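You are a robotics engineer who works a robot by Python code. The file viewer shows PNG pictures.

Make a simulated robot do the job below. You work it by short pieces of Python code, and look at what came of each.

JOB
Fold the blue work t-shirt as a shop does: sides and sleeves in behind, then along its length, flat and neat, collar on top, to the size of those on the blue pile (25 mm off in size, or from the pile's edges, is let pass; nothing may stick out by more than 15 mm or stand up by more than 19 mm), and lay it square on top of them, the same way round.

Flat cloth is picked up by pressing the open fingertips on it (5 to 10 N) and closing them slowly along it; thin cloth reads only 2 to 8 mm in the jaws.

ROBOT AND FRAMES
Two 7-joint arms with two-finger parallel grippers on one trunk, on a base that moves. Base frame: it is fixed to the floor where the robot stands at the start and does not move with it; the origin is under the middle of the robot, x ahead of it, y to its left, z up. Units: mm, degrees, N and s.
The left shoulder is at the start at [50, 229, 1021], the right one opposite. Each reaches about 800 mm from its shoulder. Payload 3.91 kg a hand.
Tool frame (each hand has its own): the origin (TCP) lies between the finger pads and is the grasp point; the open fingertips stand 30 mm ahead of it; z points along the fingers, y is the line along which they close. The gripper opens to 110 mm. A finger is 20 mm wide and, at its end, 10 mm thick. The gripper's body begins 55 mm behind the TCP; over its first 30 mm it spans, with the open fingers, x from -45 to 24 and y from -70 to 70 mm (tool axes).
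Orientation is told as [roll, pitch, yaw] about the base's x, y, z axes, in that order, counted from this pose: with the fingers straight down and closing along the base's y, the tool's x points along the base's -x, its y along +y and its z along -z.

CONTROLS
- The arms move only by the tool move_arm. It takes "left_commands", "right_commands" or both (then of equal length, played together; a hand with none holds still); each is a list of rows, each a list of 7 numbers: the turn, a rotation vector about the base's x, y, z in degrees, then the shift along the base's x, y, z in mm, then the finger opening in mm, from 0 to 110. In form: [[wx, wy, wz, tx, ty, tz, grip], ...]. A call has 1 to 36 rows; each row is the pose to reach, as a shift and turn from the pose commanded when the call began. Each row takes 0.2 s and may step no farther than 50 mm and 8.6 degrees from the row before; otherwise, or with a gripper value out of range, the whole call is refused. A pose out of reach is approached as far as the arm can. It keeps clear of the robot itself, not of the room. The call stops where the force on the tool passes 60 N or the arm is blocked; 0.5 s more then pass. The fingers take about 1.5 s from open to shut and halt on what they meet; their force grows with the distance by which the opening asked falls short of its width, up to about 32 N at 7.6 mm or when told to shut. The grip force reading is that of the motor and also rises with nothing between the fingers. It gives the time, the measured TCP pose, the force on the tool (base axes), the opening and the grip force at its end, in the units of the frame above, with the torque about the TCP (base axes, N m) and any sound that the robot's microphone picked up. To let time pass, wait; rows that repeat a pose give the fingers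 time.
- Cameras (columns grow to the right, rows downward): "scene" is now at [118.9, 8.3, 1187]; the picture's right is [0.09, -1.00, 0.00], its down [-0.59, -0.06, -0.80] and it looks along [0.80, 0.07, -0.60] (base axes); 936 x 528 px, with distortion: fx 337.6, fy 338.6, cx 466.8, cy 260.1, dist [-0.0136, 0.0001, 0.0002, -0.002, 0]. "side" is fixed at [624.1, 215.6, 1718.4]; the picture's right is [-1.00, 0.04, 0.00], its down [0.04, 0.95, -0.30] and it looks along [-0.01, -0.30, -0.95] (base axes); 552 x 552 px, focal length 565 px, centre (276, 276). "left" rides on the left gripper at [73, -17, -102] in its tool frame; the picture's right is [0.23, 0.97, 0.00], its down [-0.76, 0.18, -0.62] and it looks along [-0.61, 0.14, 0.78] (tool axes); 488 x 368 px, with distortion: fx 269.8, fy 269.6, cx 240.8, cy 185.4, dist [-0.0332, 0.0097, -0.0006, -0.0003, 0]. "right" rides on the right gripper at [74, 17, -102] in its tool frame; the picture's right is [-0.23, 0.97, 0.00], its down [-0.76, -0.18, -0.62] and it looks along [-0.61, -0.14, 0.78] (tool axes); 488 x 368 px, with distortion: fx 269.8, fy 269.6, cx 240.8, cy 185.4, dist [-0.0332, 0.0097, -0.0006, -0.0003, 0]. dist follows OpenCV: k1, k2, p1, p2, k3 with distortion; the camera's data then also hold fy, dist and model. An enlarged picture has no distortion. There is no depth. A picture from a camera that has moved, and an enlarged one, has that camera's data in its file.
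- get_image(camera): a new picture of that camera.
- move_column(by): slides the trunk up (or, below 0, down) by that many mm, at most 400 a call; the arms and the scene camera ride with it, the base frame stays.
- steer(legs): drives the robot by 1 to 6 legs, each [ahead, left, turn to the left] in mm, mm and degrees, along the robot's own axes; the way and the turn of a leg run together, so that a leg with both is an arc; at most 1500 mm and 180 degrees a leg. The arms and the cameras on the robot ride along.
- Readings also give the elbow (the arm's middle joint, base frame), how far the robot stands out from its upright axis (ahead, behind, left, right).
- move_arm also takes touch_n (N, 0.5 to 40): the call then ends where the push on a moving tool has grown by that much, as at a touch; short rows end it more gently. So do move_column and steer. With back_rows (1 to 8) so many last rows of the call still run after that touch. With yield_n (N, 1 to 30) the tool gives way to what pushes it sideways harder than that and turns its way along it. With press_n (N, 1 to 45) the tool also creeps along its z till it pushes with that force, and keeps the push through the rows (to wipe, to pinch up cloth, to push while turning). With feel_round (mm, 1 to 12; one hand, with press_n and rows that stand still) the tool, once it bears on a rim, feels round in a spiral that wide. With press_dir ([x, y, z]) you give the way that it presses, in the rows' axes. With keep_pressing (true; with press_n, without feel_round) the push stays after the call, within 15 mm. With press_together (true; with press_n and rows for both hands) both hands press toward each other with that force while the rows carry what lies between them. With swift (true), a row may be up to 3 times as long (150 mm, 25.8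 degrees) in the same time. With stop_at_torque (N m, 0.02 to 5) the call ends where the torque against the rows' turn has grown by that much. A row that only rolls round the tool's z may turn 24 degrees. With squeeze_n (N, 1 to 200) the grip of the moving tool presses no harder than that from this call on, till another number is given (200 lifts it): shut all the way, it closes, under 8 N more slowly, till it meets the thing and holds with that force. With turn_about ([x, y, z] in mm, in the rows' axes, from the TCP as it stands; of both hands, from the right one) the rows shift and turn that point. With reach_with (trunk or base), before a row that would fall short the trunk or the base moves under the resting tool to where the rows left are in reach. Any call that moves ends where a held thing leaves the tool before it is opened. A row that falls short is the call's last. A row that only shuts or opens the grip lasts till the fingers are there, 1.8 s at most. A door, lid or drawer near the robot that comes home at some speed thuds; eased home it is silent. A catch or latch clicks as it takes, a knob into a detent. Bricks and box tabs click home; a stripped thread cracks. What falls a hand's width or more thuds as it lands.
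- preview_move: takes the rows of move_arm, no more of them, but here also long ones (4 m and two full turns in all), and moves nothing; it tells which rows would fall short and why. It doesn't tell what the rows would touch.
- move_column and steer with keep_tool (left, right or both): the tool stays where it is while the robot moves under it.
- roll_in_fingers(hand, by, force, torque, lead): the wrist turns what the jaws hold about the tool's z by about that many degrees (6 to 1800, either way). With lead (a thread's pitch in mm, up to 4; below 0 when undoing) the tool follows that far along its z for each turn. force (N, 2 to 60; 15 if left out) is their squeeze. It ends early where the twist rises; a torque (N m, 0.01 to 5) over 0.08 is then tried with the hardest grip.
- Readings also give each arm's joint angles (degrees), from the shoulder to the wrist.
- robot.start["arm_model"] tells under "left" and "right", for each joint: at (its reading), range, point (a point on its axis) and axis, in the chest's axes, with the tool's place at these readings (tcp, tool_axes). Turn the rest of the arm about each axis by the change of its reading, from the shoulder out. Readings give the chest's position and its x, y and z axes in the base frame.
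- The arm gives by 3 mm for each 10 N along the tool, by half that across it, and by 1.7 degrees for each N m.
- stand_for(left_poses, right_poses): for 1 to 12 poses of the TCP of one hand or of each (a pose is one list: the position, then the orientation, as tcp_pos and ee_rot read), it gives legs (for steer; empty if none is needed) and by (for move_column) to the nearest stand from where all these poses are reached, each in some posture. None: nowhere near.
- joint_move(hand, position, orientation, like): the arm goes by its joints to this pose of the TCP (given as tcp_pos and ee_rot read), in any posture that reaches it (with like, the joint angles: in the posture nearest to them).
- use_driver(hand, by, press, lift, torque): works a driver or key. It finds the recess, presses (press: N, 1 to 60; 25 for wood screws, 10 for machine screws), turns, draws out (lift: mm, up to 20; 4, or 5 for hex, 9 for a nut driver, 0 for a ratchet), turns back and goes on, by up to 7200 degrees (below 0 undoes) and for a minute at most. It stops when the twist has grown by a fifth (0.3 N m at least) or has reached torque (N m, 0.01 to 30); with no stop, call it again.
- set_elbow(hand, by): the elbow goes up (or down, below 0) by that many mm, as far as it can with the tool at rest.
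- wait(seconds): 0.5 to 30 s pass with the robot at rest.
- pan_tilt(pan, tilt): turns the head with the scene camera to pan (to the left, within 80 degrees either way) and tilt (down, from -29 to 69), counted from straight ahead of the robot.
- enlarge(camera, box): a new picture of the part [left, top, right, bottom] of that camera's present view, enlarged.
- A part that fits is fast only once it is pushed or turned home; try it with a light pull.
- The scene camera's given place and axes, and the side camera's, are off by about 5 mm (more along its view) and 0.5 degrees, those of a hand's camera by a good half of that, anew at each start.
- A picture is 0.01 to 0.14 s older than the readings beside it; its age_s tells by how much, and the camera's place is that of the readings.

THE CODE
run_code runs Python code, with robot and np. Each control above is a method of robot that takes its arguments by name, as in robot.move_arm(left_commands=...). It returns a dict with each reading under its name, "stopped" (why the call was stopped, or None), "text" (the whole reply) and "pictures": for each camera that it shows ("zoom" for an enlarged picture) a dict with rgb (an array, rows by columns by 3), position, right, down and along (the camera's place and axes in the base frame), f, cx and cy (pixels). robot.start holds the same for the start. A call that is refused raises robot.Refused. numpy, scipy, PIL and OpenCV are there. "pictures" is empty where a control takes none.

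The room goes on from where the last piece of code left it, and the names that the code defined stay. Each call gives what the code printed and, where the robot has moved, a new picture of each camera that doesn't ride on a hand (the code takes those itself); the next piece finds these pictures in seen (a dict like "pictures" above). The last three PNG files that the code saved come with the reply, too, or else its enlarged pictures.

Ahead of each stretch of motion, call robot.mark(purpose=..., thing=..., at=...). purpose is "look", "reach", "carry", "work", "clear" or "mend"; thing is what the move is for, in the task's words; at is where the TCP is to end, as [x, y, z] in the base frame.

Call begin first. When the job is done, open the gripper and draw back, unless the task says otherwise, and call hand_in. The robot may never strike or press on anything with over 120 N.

Request:
begin()

```text
The code runs in /workdir/runs/start0.
time: 0.0
left_tcp_pos: [380.5, 176.1, 1050.7]
left_ee_rot: [0.1, -0.2, 0.4]
left_wrist_force: [0.0, 0.0, 0.0]
left_moment: [0.0, 0.0, 0.0]
left_opening: 110.0
left_gripper_force: 0.0
left_joint angles: [136.7, 42.7, -106.6, 105.8, -53.7, 96.9, -119.3]
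left_elbow: [219.1, 424.9, 1192.9]
right_tcp_pos: [333.0, -108.3, 1091.2]
right_ee_rot: [0.4, 0.1, 0.1]
right_wrist_force: [0.0, 0.0, 0.0]
right_moment: [0.0, 0.0, 0.0]
right_opening: 110.0
right_gripper_force: 0.1
right_joint angles: [139.3, 33.8, -98.3, 105.1, -45.3, 98.1, -108.4]
right_elbow: [227.0, -384.8, 1222.8]
trunk travel left (down, up): [-241.0, 262.0]
robot x, y, heading: [-1.2, 2.1, 0.1]
stands out: [420.0, 300.0, 490.0, 450.0]
chest position: [-0.0, 0.1, 1021.4]
chest axes: [[1.0, 0.0, 0.0], [0.0, 1.0, 0.0], [0.0, 0.0, 1.0]]
head pan, tilt: [5.3, 36.6]
at 0 s; pictures: scene, side
```

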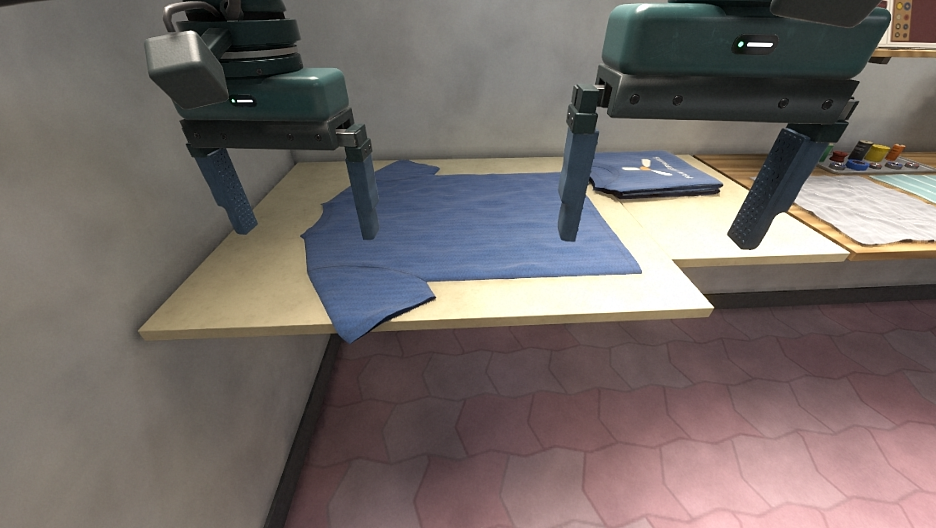

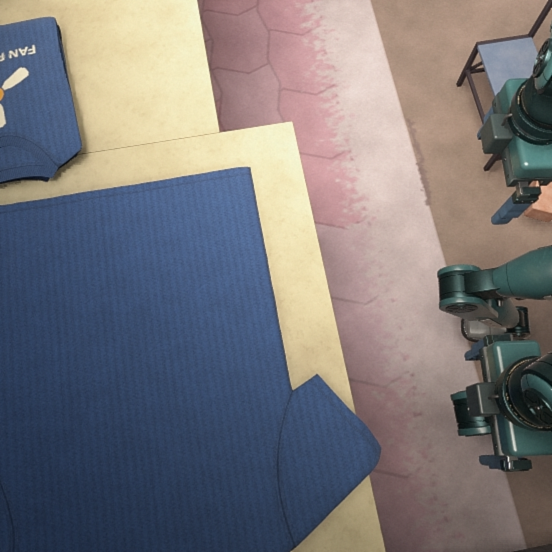

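```python
import numpy as np, cv2, json
from PIL import Image
print(robot.start.keys())
for k,v in robot.start['pictures'].items():
    print(k,{a:(b if a!='rgb' else b.shape) for a,b in v.items()})
print(robot.start['arm_model'])
r=robot.enlarge(camera='scene',box=[560,120,760,230])
Image.fromarray(r['pictures']['zoom']['rgb']).save('z1.png')
print({a:(b if a!='rgb' else b.shape) for a,b in r['pictures']['zoom'].items()})
r=robot.enlarge(camera='scene',box=[270,130,670,360])
Image.fromarray(r['pictures']['zoom']['rgb']).save('z2.png')
r=robot.enlarge(camera='side',box=[0,0,200,220])
Image.fromarray(r['pictures']['zoom']['rgb']).save('z3.png')
```

```text
dict_keys(['stopped', 'text', 'time', 'left_tcp_pos', 'left_ee_rot', 'left_wrist_force', 'left_moment', 'left_opening', 'left_gripper_force', 'left_joint angles', 'left_elbow', 'right_tcp_pos', 'right_ee_rot', 'right_wrist_force', 'right_moment', 'right_opening', 'right_gripper_force', 'right_joint angles', 'right_elbow', 'trunk travel left (down, up)', 'robot x, y, heading', 'stands out', 'chest position', 'chest axes', 'head pan, tilt', 'pictures', 'arm_model'])
scene {'position': array([ 118.9,    8.3, 1187. ]), 'right': array([ 0.0925, -0.9957,  0.    ]), 'down': array([-0.5943, -0.0552, -0.8024]), 'along': array([ 0.7989,  0.0742, -0.5969]), 'f': 337.6, 'cx': 466.8, 'cy': 260.1, 'fy': 338.6, 'dist': array([-0.0136,  0.0001,  0.0002, -0.002 ,  0.    ]), 'model': 'radial', 'age_s': 0.051, 'rgb': (528, 936, 3)}
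right {'position': array([ 260. ,  -92.6, 1194.1]), 'right': array([0.2256, 0.9742, 0.0051]), 'down': array([ 0.7632, -0.18  ,  0.6206]), 'along': array([ 0.6055, -0.1361, -0.7841]), 'f': 269.8, 'cx': 240.8, 'cy': 185.4, 'fy': 269.6, 'dist': array([-0.0332,  0.0097, -0.0006, -0.0003,  0.    ]), 'model': 'radial', 'age_s': 0.043, 'rgb': (368, 488, 3)}
left {'position': array([ 307. ,  158.2, 1153.1]), 'right': array([-2.333e-01,  9.724e-01, -3.000e-04]), 'down': array([0.7588, 0.1822, 0.6254]), 'along': array([ 0.6082,  0.1456, -0.7803]), 'f': 269.8, 'cx': 240.8, 'cy': 185.4, 'fy': 269.6, 'dist': array([-0.0332,  0.0097, -0.0006, -0.0003,  0.    ]), 'model': 'radial', 'age_s': 0.027, 'rgb': (368, 488, 3)}
side {'position': array([ 624.1,  215.6, 1718.4]), 'right': array([-0.9991,  0.0416,  0.    ]), 'down': array([ 0.0396,  0.9522, -0.3028]), 'along': array([-0.0126, -0.3025, -0.9531]), 'f': 565.1, 'cx': 276.0, 'cy': 276.0, 'age_s': 0.108, 'rgb': (552, 552, 3)}
{'left': {'at': [136.67, 42.72, -106.58, 105.81, -53.75, 96.93, -119.33], 'range': [[-66.0, 170.0], [-23.0, 147.0], [-147.0, 147.0], [2.0, 144.0], [-164.0, 164.0], [-115.0, 115.0], [-172.0, 172.0]], 'point': [[50.0, 164.6, 0.0], [50.0, 229.0, 0.0], [96.9, 292.1, 49.7], [219.4, 425.2, 171.2], [279.8, 351.6, 194.6], [380.1, 175.7, 219.3], [380.3, 175.8, 164.3]], 'axis': [[0.0, -1.0, 0.0], [-0.7274, 0.0, 0.6863], [-0.5042, -0.6784, -0.5344], [0.5643, 0.2096, -0.7985], [-0.4917, 0.8623, -0.1211], [0.8685, 0.4957, 0.0033], [-0.0031, -0.0012, 1.0]], 'slides': [False, False, False, False, False, False, False], 'tcp': [380.7, 176.0, 29.3], 'tool_axes': [[-1.0, -0.0067, -0.0031], [-0.0067, 1.0, 0.0012], [0.0031, 0.0012, -1.0]]}, 'right': {'at': [139.29, 33.76, -98.3, 105.12, -45.34, 98.14, -108.37], 'range': [[-66.0, 170.0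], [-23.0, 147.0], [-147.0, 147.0], [2.0, 144.0], [-164.0, 164.0], [-115.0, 115.0], [-172.0, 172.0]], 'point': [[50.0, -164.6, 0.0], [50.0, -229.0, 0.0], [100.4, -280.7, 58.6], [227.4, -384.8, 201.8], [270.2, -301.1, 229.8], [333.5, -109.5, 259.8], [333.4, -109.1, 204.8]], 'axis': [[0.0, -1.0, 0.0], [0.7581, 0.0, -0.6522], [0.5422, -0.5557, 0.6302], [-0.6978, 0.12, 0.7062], [0.3104, 0.9392, 0.1471], [-0.9497, 0.3133, 0.0038], [-0.0019, 0.0065, -1.0]], 'slides': [False, False, False, False, False, False, False], 'tcp': [333.1, -108.3, 69.8], 'tool_axes': [[-1.0, -0.002, 0.0018], [-0.002, 1.0, 0.0065], [-0.0019, 0.0065, -1.0]]}}
{'position': array([ 118.9,    8.3, 1187. ]), 'right': array([ 0.0925, -0.9957,  0.    ]), 'down': array([-0.5943, -0.0552, -0.8024]), 'along': array([ 0.7989,  0.0742, -0.5969]), 'f': 1538.6, 'cx': -425.9, 'cy': 655.0, 'age_s': 0.051, 'rgb': (526, 936, 3)}
at 0 s; pictures: z1.png, z2.png, z3.png
```

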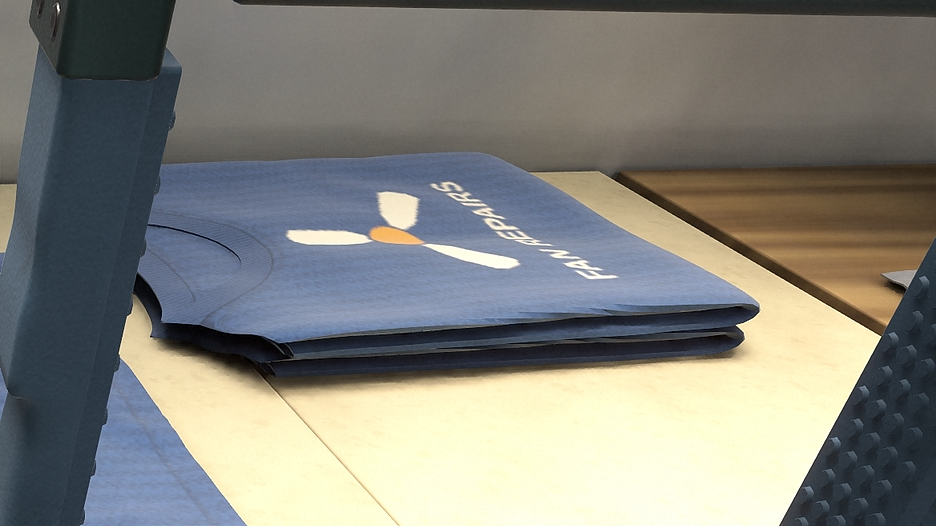

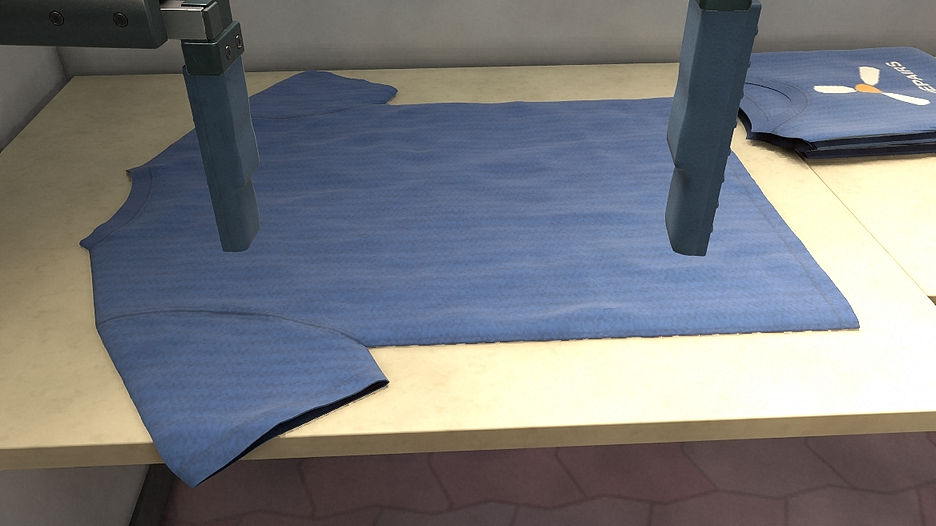

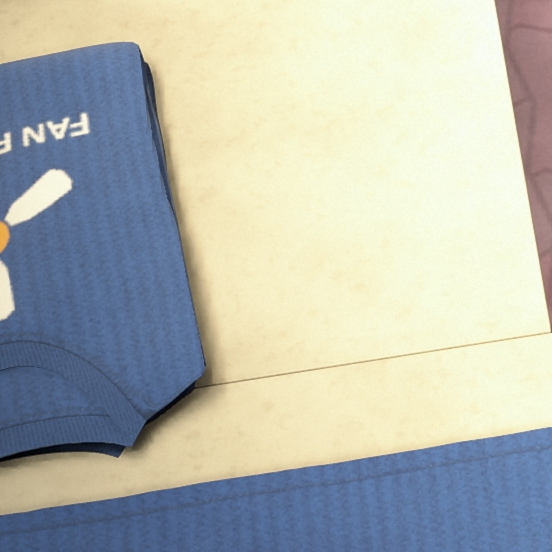

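```python
for c in ['left','right']:
    r=robot.get_image(camera=c)
    Image.fromarray(r['pictures'][c]['rgb']).resize((976,736),Image.LANCZOS).save(c+'.png')
r=robot.enlarge(camera='side',box=[0,100,452,552])
Image.fromarray(r['pictures']['zoom']['rgb']).save('z3.png')
```

```text
at 0 s; pictures: left.png, right.png, z3.png
```

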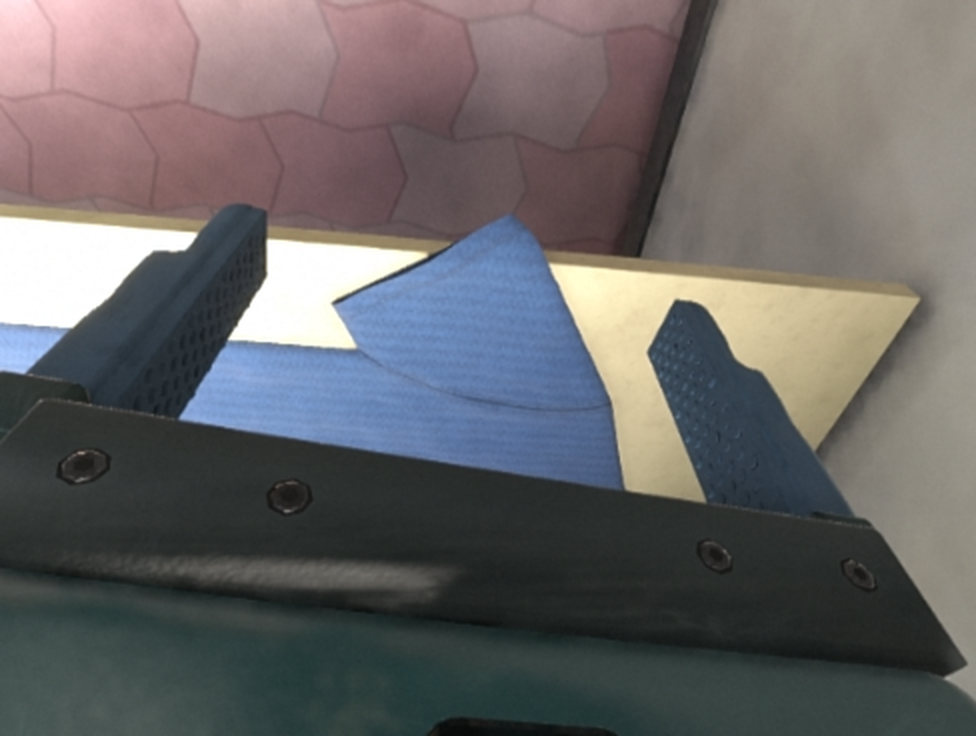

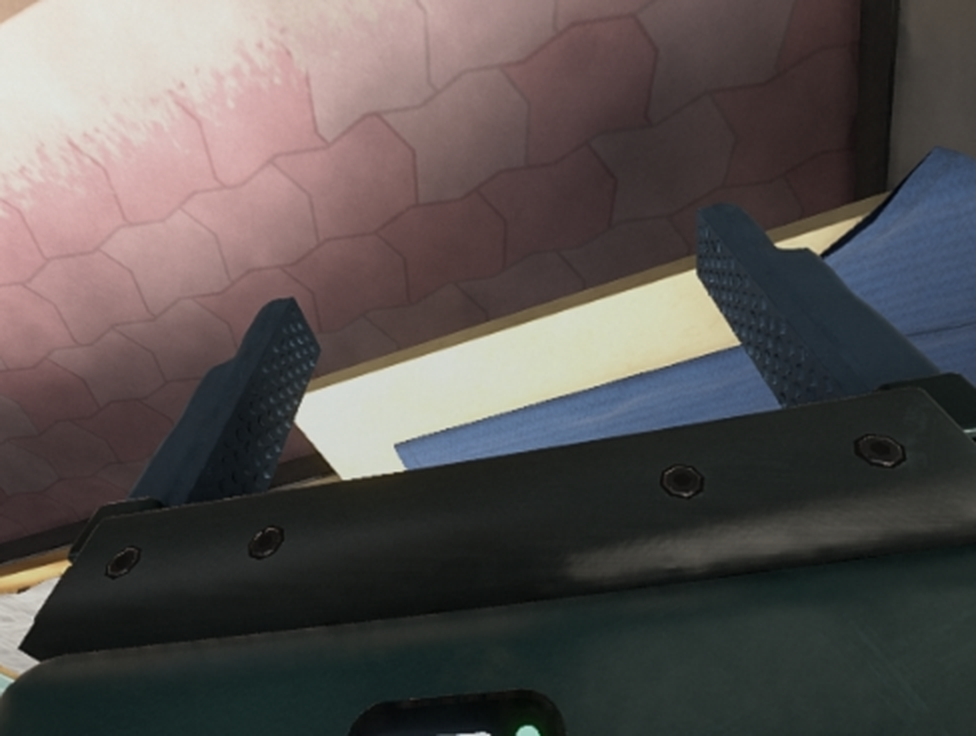

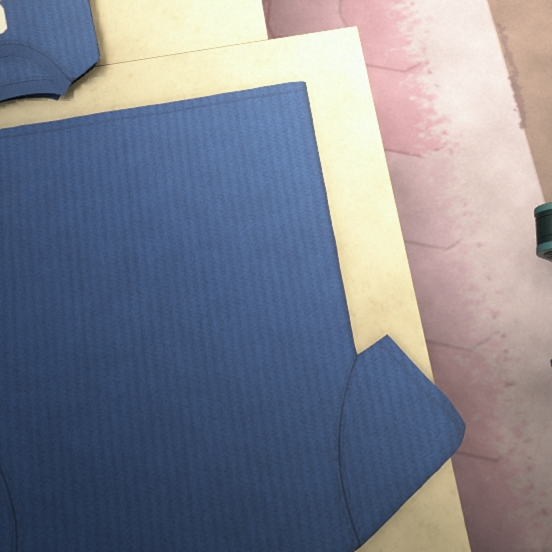

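```python
def ray(cam,u,v):
    f=cam['f']; fy=cam.get('fy',f)
    K=np.array([[f,0,cam['cx']],[0,fy,cam['cy']],[0,0,1]])
    d=cam.get('dist',None)
    if d is None: d=np.zeros(5)
    p=cv2.undistortPoints(np.array([[[u,v]]],float),K,np.array(d,float))[0,0]
    r=p[0]*np.array(cam['right'])+p[1]*np.array(cam['down'])+np.array(cam['along'])
    return np.array(cam['position'],float),r/np.linalg.norm(r)
def onz(cam,u,v,z):
    o,r=ray(cam,u,v); return o+r*(z-o[2])/r[2]
def tri(*obs):
    A=np.zeros((3,3));b=np.zeros(3)
    rs=[ray(*o) for o in obs]
    for o,r in rs:
        M=np.eye(3)-np.outer(r,r);A+=M;b+=M@o
    p=np.linalg.solve(A,b)
    return p,[round(float(np.linalg.norm(np.cross(p-o,r))),1) for o,r in rs]
def proj(cam,P):
    P=np.asarray(P,float); d=P-np.array(cam['position'])
    x=d@np.array(cam['right']);y=d@np.array(cam['down']);z=d@np.array(cam['along'])
    z=np.where(z<1,np.nan,z)
    x=x/z;y=y/z
    k=cam.get('dist',None)
    if k is not None:
        r2=x*x+y*y; rad=1+k[0]*r2+k[1]*r2*r2+k[4]*r2**3
        x,y=x*rad+2*k[2]*x*y+k[3]*(r2+2*x*x), y*rad+k[2]*(r2+2*y*y)+2*k[3]*x*y
    return np.stack([cam['f']*x+cam['cx'],cam.get('fy',cam['f'])*y+cam['cy']],-1)
def ortho(cam,z,xr,yr,s=1.0,grid=50,name=None):
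    # image: up = +x, left = +y
    xs=np.arange(xr[1],xr[0],-1/s); ys=np.arange(yr[1],yr[0],-1/s)
    X,Y=np.meshgrid(xs,ys,indexing='ij')
    uv=proj(cam,np.stack([X,Y,np.full_like(X,z)],-1))
    uv=np.nan_to_num(uv,nan=-10).astype(np.float32)
    im=cv2.remap(cam['rgb'],uv[...,0],uv[...,1],cv2.INTER_CUBIC)
    im=np.ascontiguousarray(im)
    if grid:
        ov=im.copy()
        for x in range(int(np.ceil(xr[0]/grid))*grid,int(xr[1])+1,grid):
            r=int(round((xr[1]-x)*s)); cv2.line(ov,(0,r),(im.shape[1],r),(255,0,0),1)
        for y in range(int(np.ceil(yr[0]/grid))*grid,int(yr[1])+1,grid):
            c=int(round((yr[1]-y)*s)); cv2.line(ov,(c,0),(c,im.shape[0]),(255,0,0),1)
        im=cv2.addWeighted(ov,0.3,im,0.7,0)
        for x in range(int(np.ceil(xr[0]/grid))*grid,int(xr[1])+1,grid):
            r=int(round((xr[1]-x)*s)); cv2.putText(im,str(x),(2,r-2),0,0.38,(255,0,0),1)
        for y in range(int(np.ceil(yr[0]/grid))*grid,int(yr[1])+1,grid):
            c=int(round((yr[1]-y)*s)); cv2.putText(im,str(y),(c+2,12),0,0.38,(255,0,0),1)
    if name: Image.fromarray(im).save(name)
    return im
S0=robot.start['pictures']['scene']; D0=robot.start['pictures']['side']; L0=robot.start['pictures']['left']; R0=robot.start['pictures']['right']
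print('table corner',tri((S0,713.5,308),(D0,293,122)))
print('hem corner',tri((S0,641.5,272.5),(D0,250,167)))
print('hem corner',tri((S0,641.5,272.5),(D0,250,167),(R0,197,222)))
print('armpit',tri((S0,427,281),(D0,293,390),(L0,178,174.5)))
print('sleeve c',tri((S0,436,296),(D0,317,374),(L0,166,150.5)))
print('tbl inner',tri((S0,673,260),(D0,220,132)))
```

```text
table corner (array([ 567.88770261, -381.8856533 ,  780.64204441]), [5.6, 5.6])
hem corner (array([ 651.5905347 , -286.10187982,  785.18093019]), [6.5, 6.5])
hem corner (array([ 651.19946321, -282.84175497,  786.57763386]), [4.7, 8.7, 4.5])
armpit (array([590.98671986, 119.68522313, 786.24213424]), [7.3, 4.6, 3.4])
sleeve c (array([550.05934309,  96.14781799, 786.52881353]), [6.6, 5.3, 1.6])
tbl inner (array([ 706.57737652, -366.96666853,  779.54368533]), [5.3, 5.3])
at 0 s; pictures: none, as the robot has not moved
```

```python
ZT=783
ortho(S0,ZT,(400,1400),(-900,700),0.8,100,'o1.png')
ortho(D0,ZT,(400,1400),(-900,700),0.8,100,'o2.png')
```

```text
at 0 s; pictures: o1.png, o2.png
```

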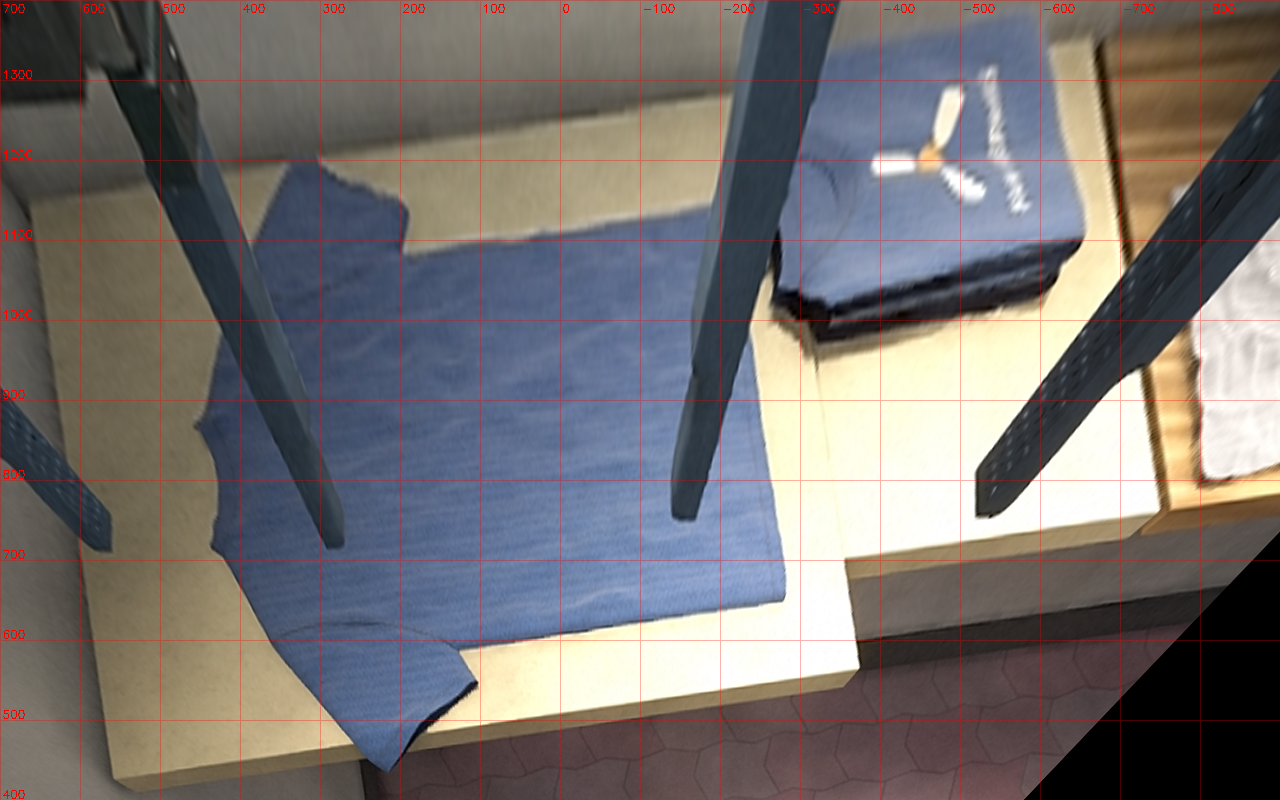

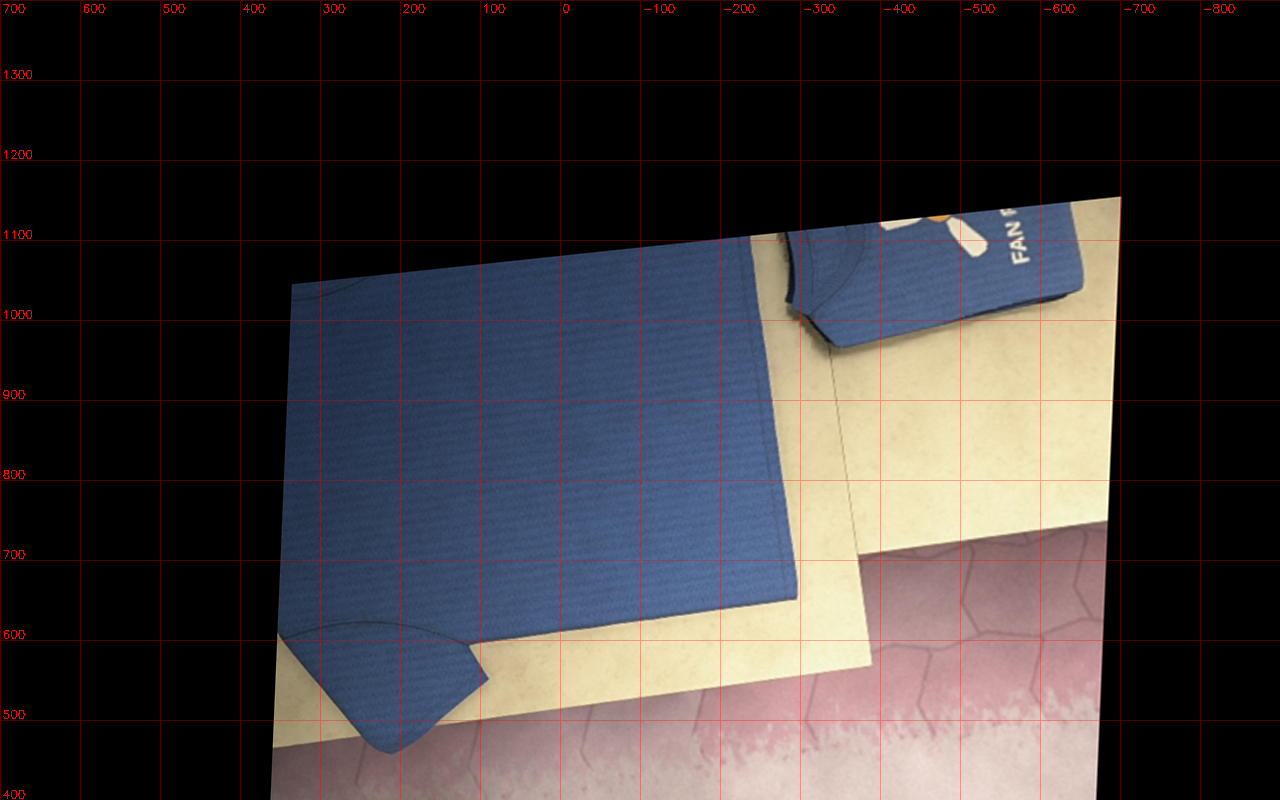

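```python
import time
for uv in [(341,340),(283,528),(720,308),(930,299)]:
    print(uv,onz(S0,*uv,0).round())
for uv in [(139,331),(297,162),(713.5,308),(690,155),(849,253),(673,260)]:
    print(uv,onz(S0,*uv,ZT).round())
zs=robot.enlarge(camera='scene',box=[580,130,736,218])['pictures']['zoom']
zd=robot.enlarge(camera='side',box=[0,0,190,190])['pictures']['zoom']
Image.fromarray(zs['rgb']).save('z1.png');Image.fromarray(zd['rgb']).save('z2.png')
print(robot.stand_for(left_poses=[[1150,290,813,0,0,8]],right_poses=[[1110,-190,813,0,0,8]])['text'])
print(robot.stand_for(left_poses=[[1150,290,813,0,-35,8]],right_poses=[[1110,-190,813,0,-35,8]])['text'])
print(robot.preview_move(left_commands=[[0,0,0,150,50,-200,110]])['text'])
print(robot.preview_move(left_commands=[[0,0,0,150,50,-200,110]]).keys())
```

```text
(341, 340) [1061.  661.    0.]
(283, 528) [381. 560.   0.]
(720, 308) [ 1427. -1143.     0.]
(930, 299) [ 1595. -2306.     0.]
(139, 331) [426. 555. 783.]
(297, 162) [1146.  665.  783.]
(713.5, 308) [ 563. -372.  783.]
(690, 155) [1345. -664.  783.]
(849, 253) [ 760. -745.  783.]
(673, 260) [ 699. -357.  783.]
legs: None
by: None
legs: None
by: None
every row is in reach
dict_keys(['stopped', 'text', 'every row is in reach', 'pictures'])
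at 0 s; pictures: scene, side, z1.png, z2.png
```

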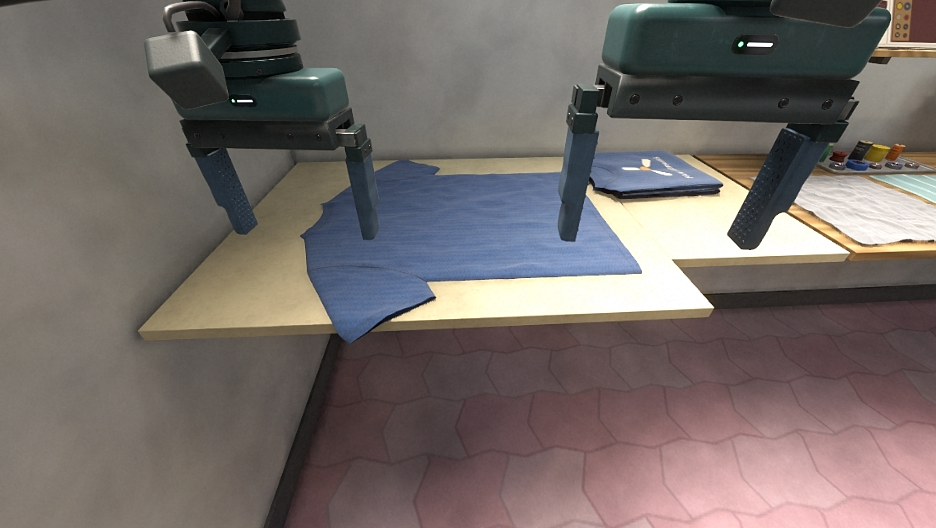

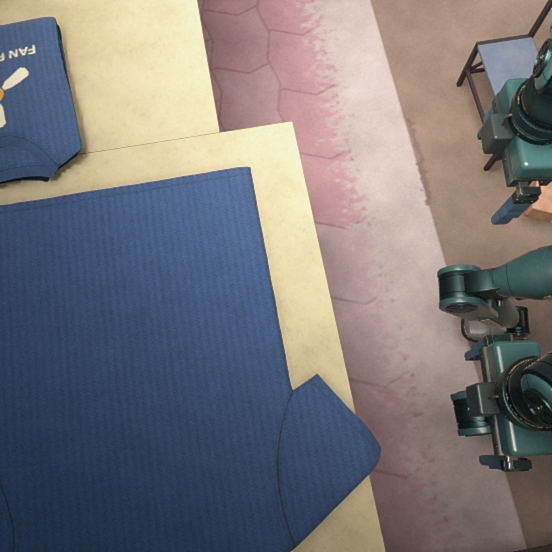

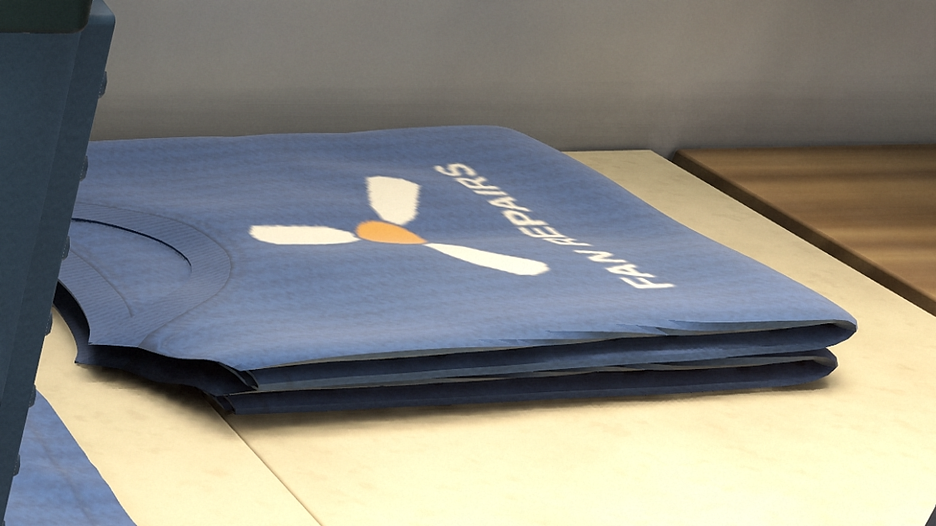

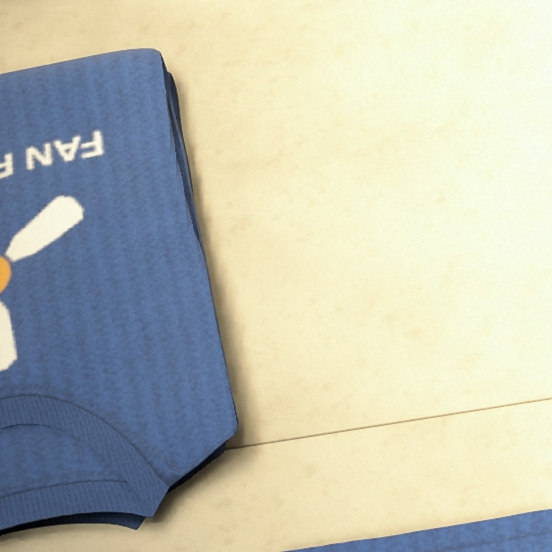

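```python
from scipy.spatial.transform import Rotation as Rot
TH=8.3; O=np.array([564.,-376.]); 
EU=np.array([np.cos(np.radians(TH)),np.sin(np.radians(TH))]); EV=np.array([-EU[1],EU[0]])
def W(u,v,z): 
    p=O+u*EU+v*EV; return np.array([p[0],p[1],z],float)
def T(p):
    d=np.asarray(p,float)[:2]-O; return np.array([d@EU,d@EV,p[2] if len(p)>2 else 0])
print('robot',T([0,0,0]))
for tilt in [0,-25,-45]:
  for u in [300,350,400,450,500,550,600,650,700]:
    r=robot.stand_for(right_poses=[list(W(u,300,813))+[0,tilt,TH]],left_poses=[list(W(u,650,813))+[0,tilt,TH]])
    legs=r['legs']
    s=''
    if legs is not None:
        x=y=h=0
        for a,l,t in legs:
            x+=a*np.cos(np.radians(h))-l*np.sin(np.radians(h)); y+=a*np.sin(np.radians(h))+l*np.cos(np.radians(h)); h+=t
        s=(T([x,y,0]).round(),h)
    print(tilt,u,legs,r['by'],s)
```

```text
robot [-503.81461346  453.47859405    0.        ]
0 300 [[300.0, 75.0, 0.0]] 0.0 (array([-196.,  484.,    0.]), 0.0)
0 350 [[375.0, 0.0, 0.0], [0.0, 0.0, 15.0]] 0.0 (array([-133.,  399.,    0.]), 15.0)
0 400 [[375.0, 0.0, 0.0], [0.0, 0.0, 15.0]] 0.0 (array([-133.,  399.,    0.]), 15.0)
0 450 [[375.0, 0.0, 0.0], [0.0, 0.0, 15.0]] 0.0 (array([-133.,  399.,    0.]), 15.0)
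0 500 None None 
0 550 None None 
0 600 None None 
0 650 None None 
0 700 None None 
-25 300 [[225.0, 75.0, 0.0]] 0.0 (array([-270.,  495.,    0.]), 0.0)
-25 350 [[300.0, 0.0, 0.0]] 0.0 (array([-207.,  410.,    0.]), 0.0)
-25 400 [[300.0, 150.0, 0.0]] 0.0 (array([-185.,  559.,    0.]), 0.0)
-25 450 [[375.0, 0.0, 0.0], [0.0, 0.0, 15.0]] 0.0 (array([-133.,  399.,    0.]), 15.0)
-25 500 [[375.0, 0.0, 0.0], [0.0, 0.0, 15.0]] 0.0 (array([-133.,  399.,    0.]), 15.0)
-25 550 None None 
-25 600 None None 
-25 650 None None 
-25 700 None None 
-45 300 [[225.0, 0.0, 0.0]] 0.0 (array([-281.,  421.,    0.]), 0.0)
-45 350 [[225.0, 75.0, 0.0]] 0.0 (array([-270.,  495.,    0.]), 0.0)
-45 400 [[300.0, 0.0, 0.0]] 0.0 (array([-207.,  410.,    0.]), 0.0)
-45 450 [[300.0, 150.0, 0.0]] 0.0 (array([-185.,  559.,    0.]), 0.0)
-45 500 [[375.0, 0.0, 0.0], [0.0, 0.0, 15.0]] 0.0 (array([-133.,  399.,    0.]), 15.0)
-45 550 [[375.0, 0.0, 0.0], [0.0, 0.0, 15.0]] 0.0 (array([-133.,  399.,    0.]), 15.0)
-45 600 [[375.0, 0.0, 0.0], [0.0, 0.0, 15.0]] 0.0 (array([-133.,  399.,    0.]), 15.0)
-45 650 None None 
-45 700 None None
at 0 s; pictures: scene, side
```

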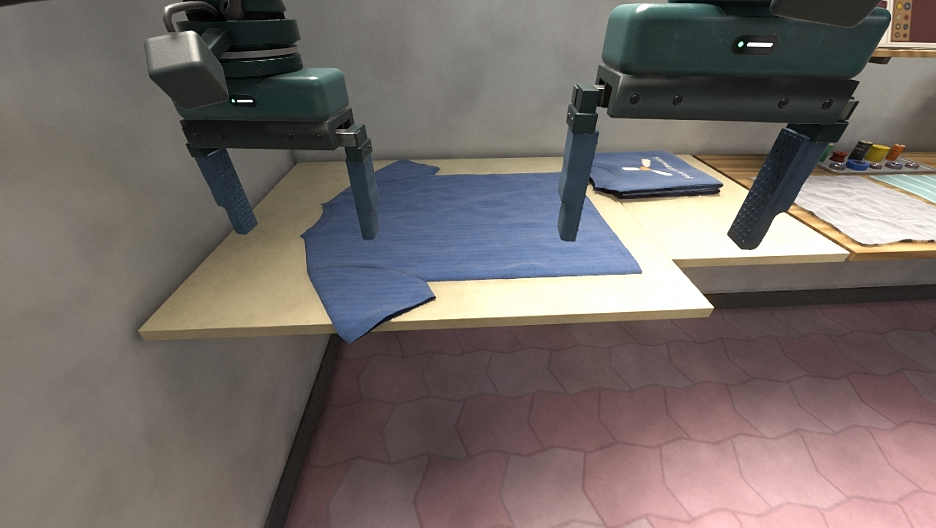

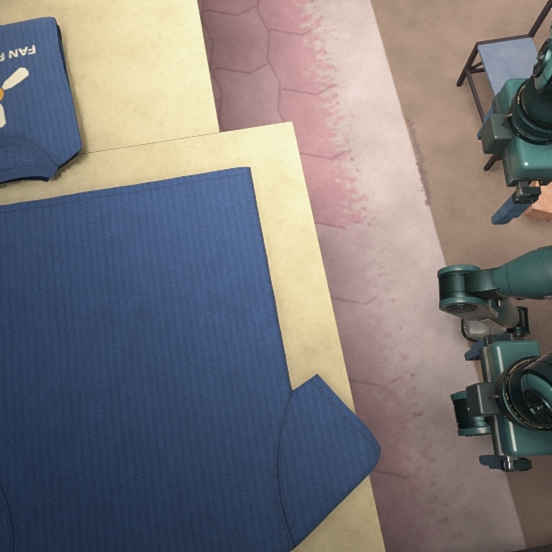

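```python
pairs={'blade tip':((549,268),(76,202)),'F top':((622,278),(101,153)),'F bottom':((672,286),(101,131)),'neck corner':((90,343),(154,516)),'collar seam':((134,346),(168,487)),'shoulder':((250,370),(238,424)),'fold corner':((852,322),(160,52)),'bottom fold':((832,368),(172,73))}
for k,(a,b) in pairs.items():
    p,e=tri((zs,*a),(zd,*b)); print(k,T(p).round(1),e)
for k,a in {'far fold':(505,127),'far edge':(95,141),'far edge mid':(300,135),'hub':(390,233)}.items():
    print(k,[T(onz(zs,*a,z)).round() for z in (815,820,825)])
def sf(**kw):
    r=robot.stand_for(**kw); legs=r['legs']
    if legs is None: return None
    x,y,h=cur['robot x, y, heading']
    for a,l,t in legs:
        x+=a*np.cos(np.radians(h))-l*np.sin(np.radians(h)); y+=a*np.sin(np.radians(h))+l*np.cos(np.radians(h)); h+=t
    return legs,r['by'],T([x,y,0]).round()[:2],round(h-TH,1)
cur=robot.start
for tilt in [0,-25,-45]:
  for u in [550,600,650,700]:
    print(tilt,u,sf(right_poses=[list(W(u,20,860))+[0,tilt,TH]]), '|', sf(left_poses=[list(W(u,20,860))+[0,tilt,TH]]))
```

```text
blade tip [ 480.  -184.9  820.7] [6.0, 6.0]
F top [ 461.  -212.1  824.7] [9.6, 9.6]
F bottom [ 461.9 -237.   819. ] [7.8, 7.8]
neck corner [451.9  41.5 800.9] [7.7, 7.7]
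collar seam [441.1  25.3 804.1] [8.0, 8.0]
shoulder [392.1  -4.9 814.2] [7.5, 7.5]
fold corner [ 419.8 -295.6  818. ] [7.3, 7.3]
bottom fold [ 419.8 -297.6  795.4] [7.9, 7.9]
far fold [array([ 685., -270.,  815.]), array([ 671., -260.,  820.]), array([ 657., -251.,  825.])]
far edge [array([675., -31., 815.]), array([661., -25., 820.]), array([646., -18., 825.])]
far edge mid [array([ 679., -149.,  815.]), array([ 664., -141.,  820.]), array([ 650., -133.,  825.])]
hub [array([ 535., -130.,  815.]), array([ 523., -122.,  820.]), array([ 510., -114.,  825.])]
0 550 ([[375.0, -375.0, 0.0], [0.0, 0.0, 90.0]], 0.0, array([-187.,   31.]), 81.8) | ([[525.0, -600.0, 0.0], [0.0, 0.0, -15.0]], 0.0, array([ -71., -213.]), -23.2)
0 600 ([[525.0, -525.0, 0.0], [0.0, 0.0, 90.0]], 0.0, array([ -60., -139.]), 81.8) | ([[525.0, -600.0, 0.0], [0.0, 0.0, -30.0]], 0.0, array([ -71., -213.]), -38.2)
0 650 ([[525.0, -525.0, 0.0], [0.0, 0.0, 90.0]], 0.0, array([ -60., -139.]), 81.8) | ([[525.0, -600.0, 0.0], [0.0, 0.0, -30.0]], 0.0, array([ -71., -213.]), -38.2)
0 700 ([[525.0, -525.0, 0.0], [0.0, 0.0, 90.0]], 0.0, array([ -60., -139.]), 81.8) | ([[525.0, -600.0, 0.0], [0.0, 0.0, -60.0]], 0.0, array([ -71., -213.]), -68.2)
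-25 550 ([[300.0, -225.0, 0.0], [0.0, 0.0, 60.0]], 0.0, array([-240.,  190.]), 51.8) | ([[525.0, -600.0, 0.0]], 0.0, array([ -71., -213.]), -8.2)
-25 600 ([[375.0, -375.0, 0.0], [0.0, 0.0, 90.0]], 0.0, array([-187.,   31.]), 81.8) | ([[450.0, -525.0, 0.0], [0.0, 0.0, -30.0]], 0.0, array([-134., -128.]), -38.2)
-25 650 ([[450.0, -525.0, 0.0], [0.0, 0.0, 90.0]], 0.0, array([-134., -128.]), 81.8) | ([[525.0, -600.0, 0.0], [0.0, 0.0, -30.0]], 0.0, array([ -71., -213.]), -38.2)
-25 700 ([[525.0, -525.0, 0.0], [0.0, 0.0, 90.0]], 0.0, array([ -60., -139.]), 81.8) | ([[525.0, -600.0, 0.0], [0.0, 0.0, -30.0]], 0.0, array([ -71., -213.]), -38.2)
-45 550 ([[375.0, -75.0, 0.0], [0.0, 0.0, 15.0]], 0.0, array([-144.,  328.]), 6.8) | ([[375.0, -450.0, 0.0], [0.0, 0.0, -15.0]], 0.0, array([-198.,  -43.]), -23.2)
-45 600 ([[300.0, -225.0, 0.0], [0.0, 0.0, 60.0]], 0.0, array([-240.,  190.]), 51.8) | ([[525.0, -600.0, 0.0]], 0.0, array([ -71., -213.]), -8.2)
-45 650 ([[375.0, -375.0, 0.0], [0.0, 0.0, 90.0]], 0.0, array([-187.,   31.]), 81.8) | ([[450.0, -525.0, 0.0], [0.0, 0.0, -30.0]], 0.0, array([-134., -128.]), -38.2)
-45 700 ([[450.0, -525.0, 0.0], [0.0, 0.0, 90.0]], 0.0, array([-134., -128.]), 81.8) | ([[525.0, -600.0, 0.0], [0.0, 0.0, -30.0]], 0.0, array([ -71., -213.]), -38.2)
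at 0 s; pictures: scene, side
```

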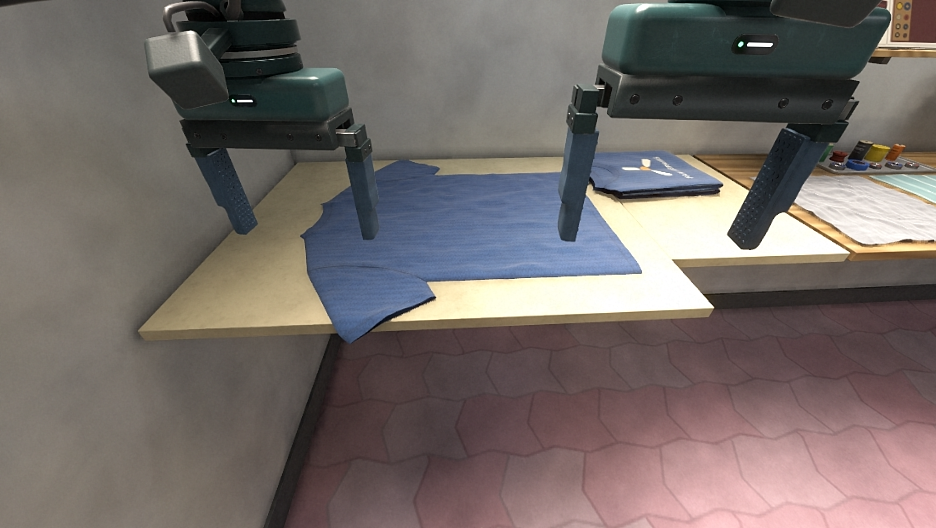

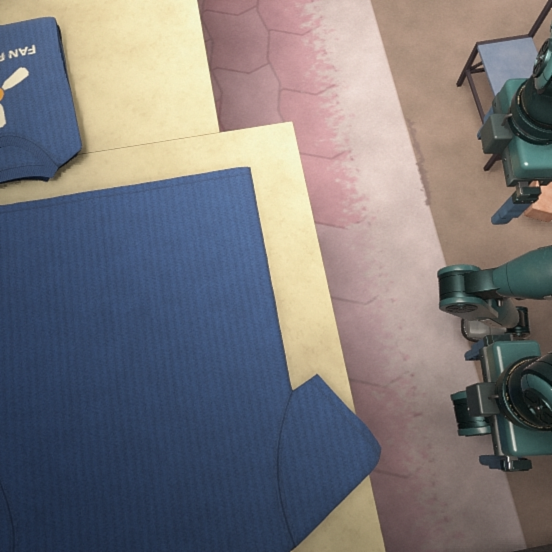

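```python
from scipy.optimize import least_squares
AM=robot.start['arm_model']
def fk(hand,q,full=False):
    m=AM[hand]; R=np.eye(3); t=np.zeros(3); pts=[]
    for i in range(7):
        p=np.array(m['point'][i]); a=np.array(m['axis'][i]); a=a/np.linalg.norm(a)
        pts.append(R@p+t)
        Ri=Rot.from_rotvec(a*np.radians(q[i]-m['at'][i])).as_matrix()
        t=R@(p-Ri@p)+t; R=R@Ri
    P=R@np.array(m['tcp'])+t; Rt=R@np.array(m['tool_axes']).T
    return (P,Rt,pts) if full else (P,Rt)
RD=np.diag([-1.,1,-1])
def rpy2R(rpy): return Rot.from_euler('xyz',rpy,degrees=True).as_matrix()@RD
def R2rpy(R): return Rot.from_matrix(R@RD).as_euler('xyz',degrees=True)
print(rpy2R(robot.start['left_ee_rot']).T.round(4), AM['left']['tool_axes'])
RZ=lambda a:Rot.from_euler('z',a,degrees=True).as_matrix()
RX=lambda a:Rot.from_euler('x',a,degrees=True).as_matrix()
RY=lambda a:Rot.from_euler('y',a,degrees=True).as_matrix()
RT=RZ(TH)
def orthoT(cam,z,ur,vr,s=1.0,grid=50,name=None,marks=()):
    us=np.arange(ur[1],ur[0],-1/s); vs=np.arange(vr[1],vr[0],-1/s)
    U,V=np.meshgrid(us,vs,indexing='ij')
    X=O[0]+U*EU[0]+V*EV[0]; Y=O[1]+U*EU[1]+V*EV[1]
    uv=proj(cam,np.stack([X,Y,np.full_like(X,z)],-1))
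    uv=np.nan_to_num(uv,nan=-10).astype(np.float32)
    im=np.ascontiguousarray(cv2.remap(cam['rgb'],uv[...,0],uv[...,1],cv2.INTER_CUBIC))
    if grid:
        ov=im.copy()
        gu=range(int(np.ceil(ur[0]/grid))*grid,int(ur[1])+1,grid); gv=range(int(np.ceil(vr[0]/grid))*grid,int(vr[1])+1,grid)
        for x in gu:
            r=int(round((ur[1]-x)*s)); cv2.line(ov,(0,r),(im.shape[1],r),(255,0,0),1)
        for y in gv:
            c=int(round((vr[1]-y)*s)); cv2.line(ov,(c,0),(c,im.shape[0]),(255,0,0),1)
        im=cv2.addWeighted(ov,0.3,im,0.7,0)
        for x in gu:
            r=int(round((ur[1]-x)*s)); cv2.putText(im,str(x),(2,r-2),0,0.38,(255,0,0),1)
        for y in gv:
            c=int(round((vr[1]-y)*s)); cv2.putText(im,str(y),(c+2,12),0,0.38,(255,0,0),1)
    for u,v in marks:
        cv2.drawMarker(im,(int(round((vr[1]-v)*s)),int(round((ur[1]-u)*s))),(0,255,0),cv2.MARKER_CROSS,10,1)
    if name: Image.fromarray(im).save(name)
    return im
z=robot.enlarge(camera='scene',box=[280,140,680,365])['pictures']['zoom']
orthoT(z,785,(-80,760),(0,950),1.2,50,'o1.png')
orthoT(D0,785,(-80,760),(0,950),1.2,50,'o2.png')
p,e=tri((S0,349,343),(L0,255,107.5));print('tip',T(p),e)
p,e=tri((S0,349,343),(D0,381,452),(L0,255,107.5));print('tip',T(p),e)
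```

```text
[[-1.     -0.007  -0.0035]
 [-0.007   1.      0.0017]
 [ 0.0035  0.0018 -1.    ]] [[-1.0, -0.0067, -0.0031], [-0.0067, 1.0, 0.0012], [0.0031, 0.0012, -1.0]]
tip [-22.85303995 606.49341048 765.60162483] [6.5, 6.5]
tip [-22.79460961 605.18462324 765.86804674] [7.6, 2.5, 5.4]
at 0 s; pictures: o1.png, o2.png
```

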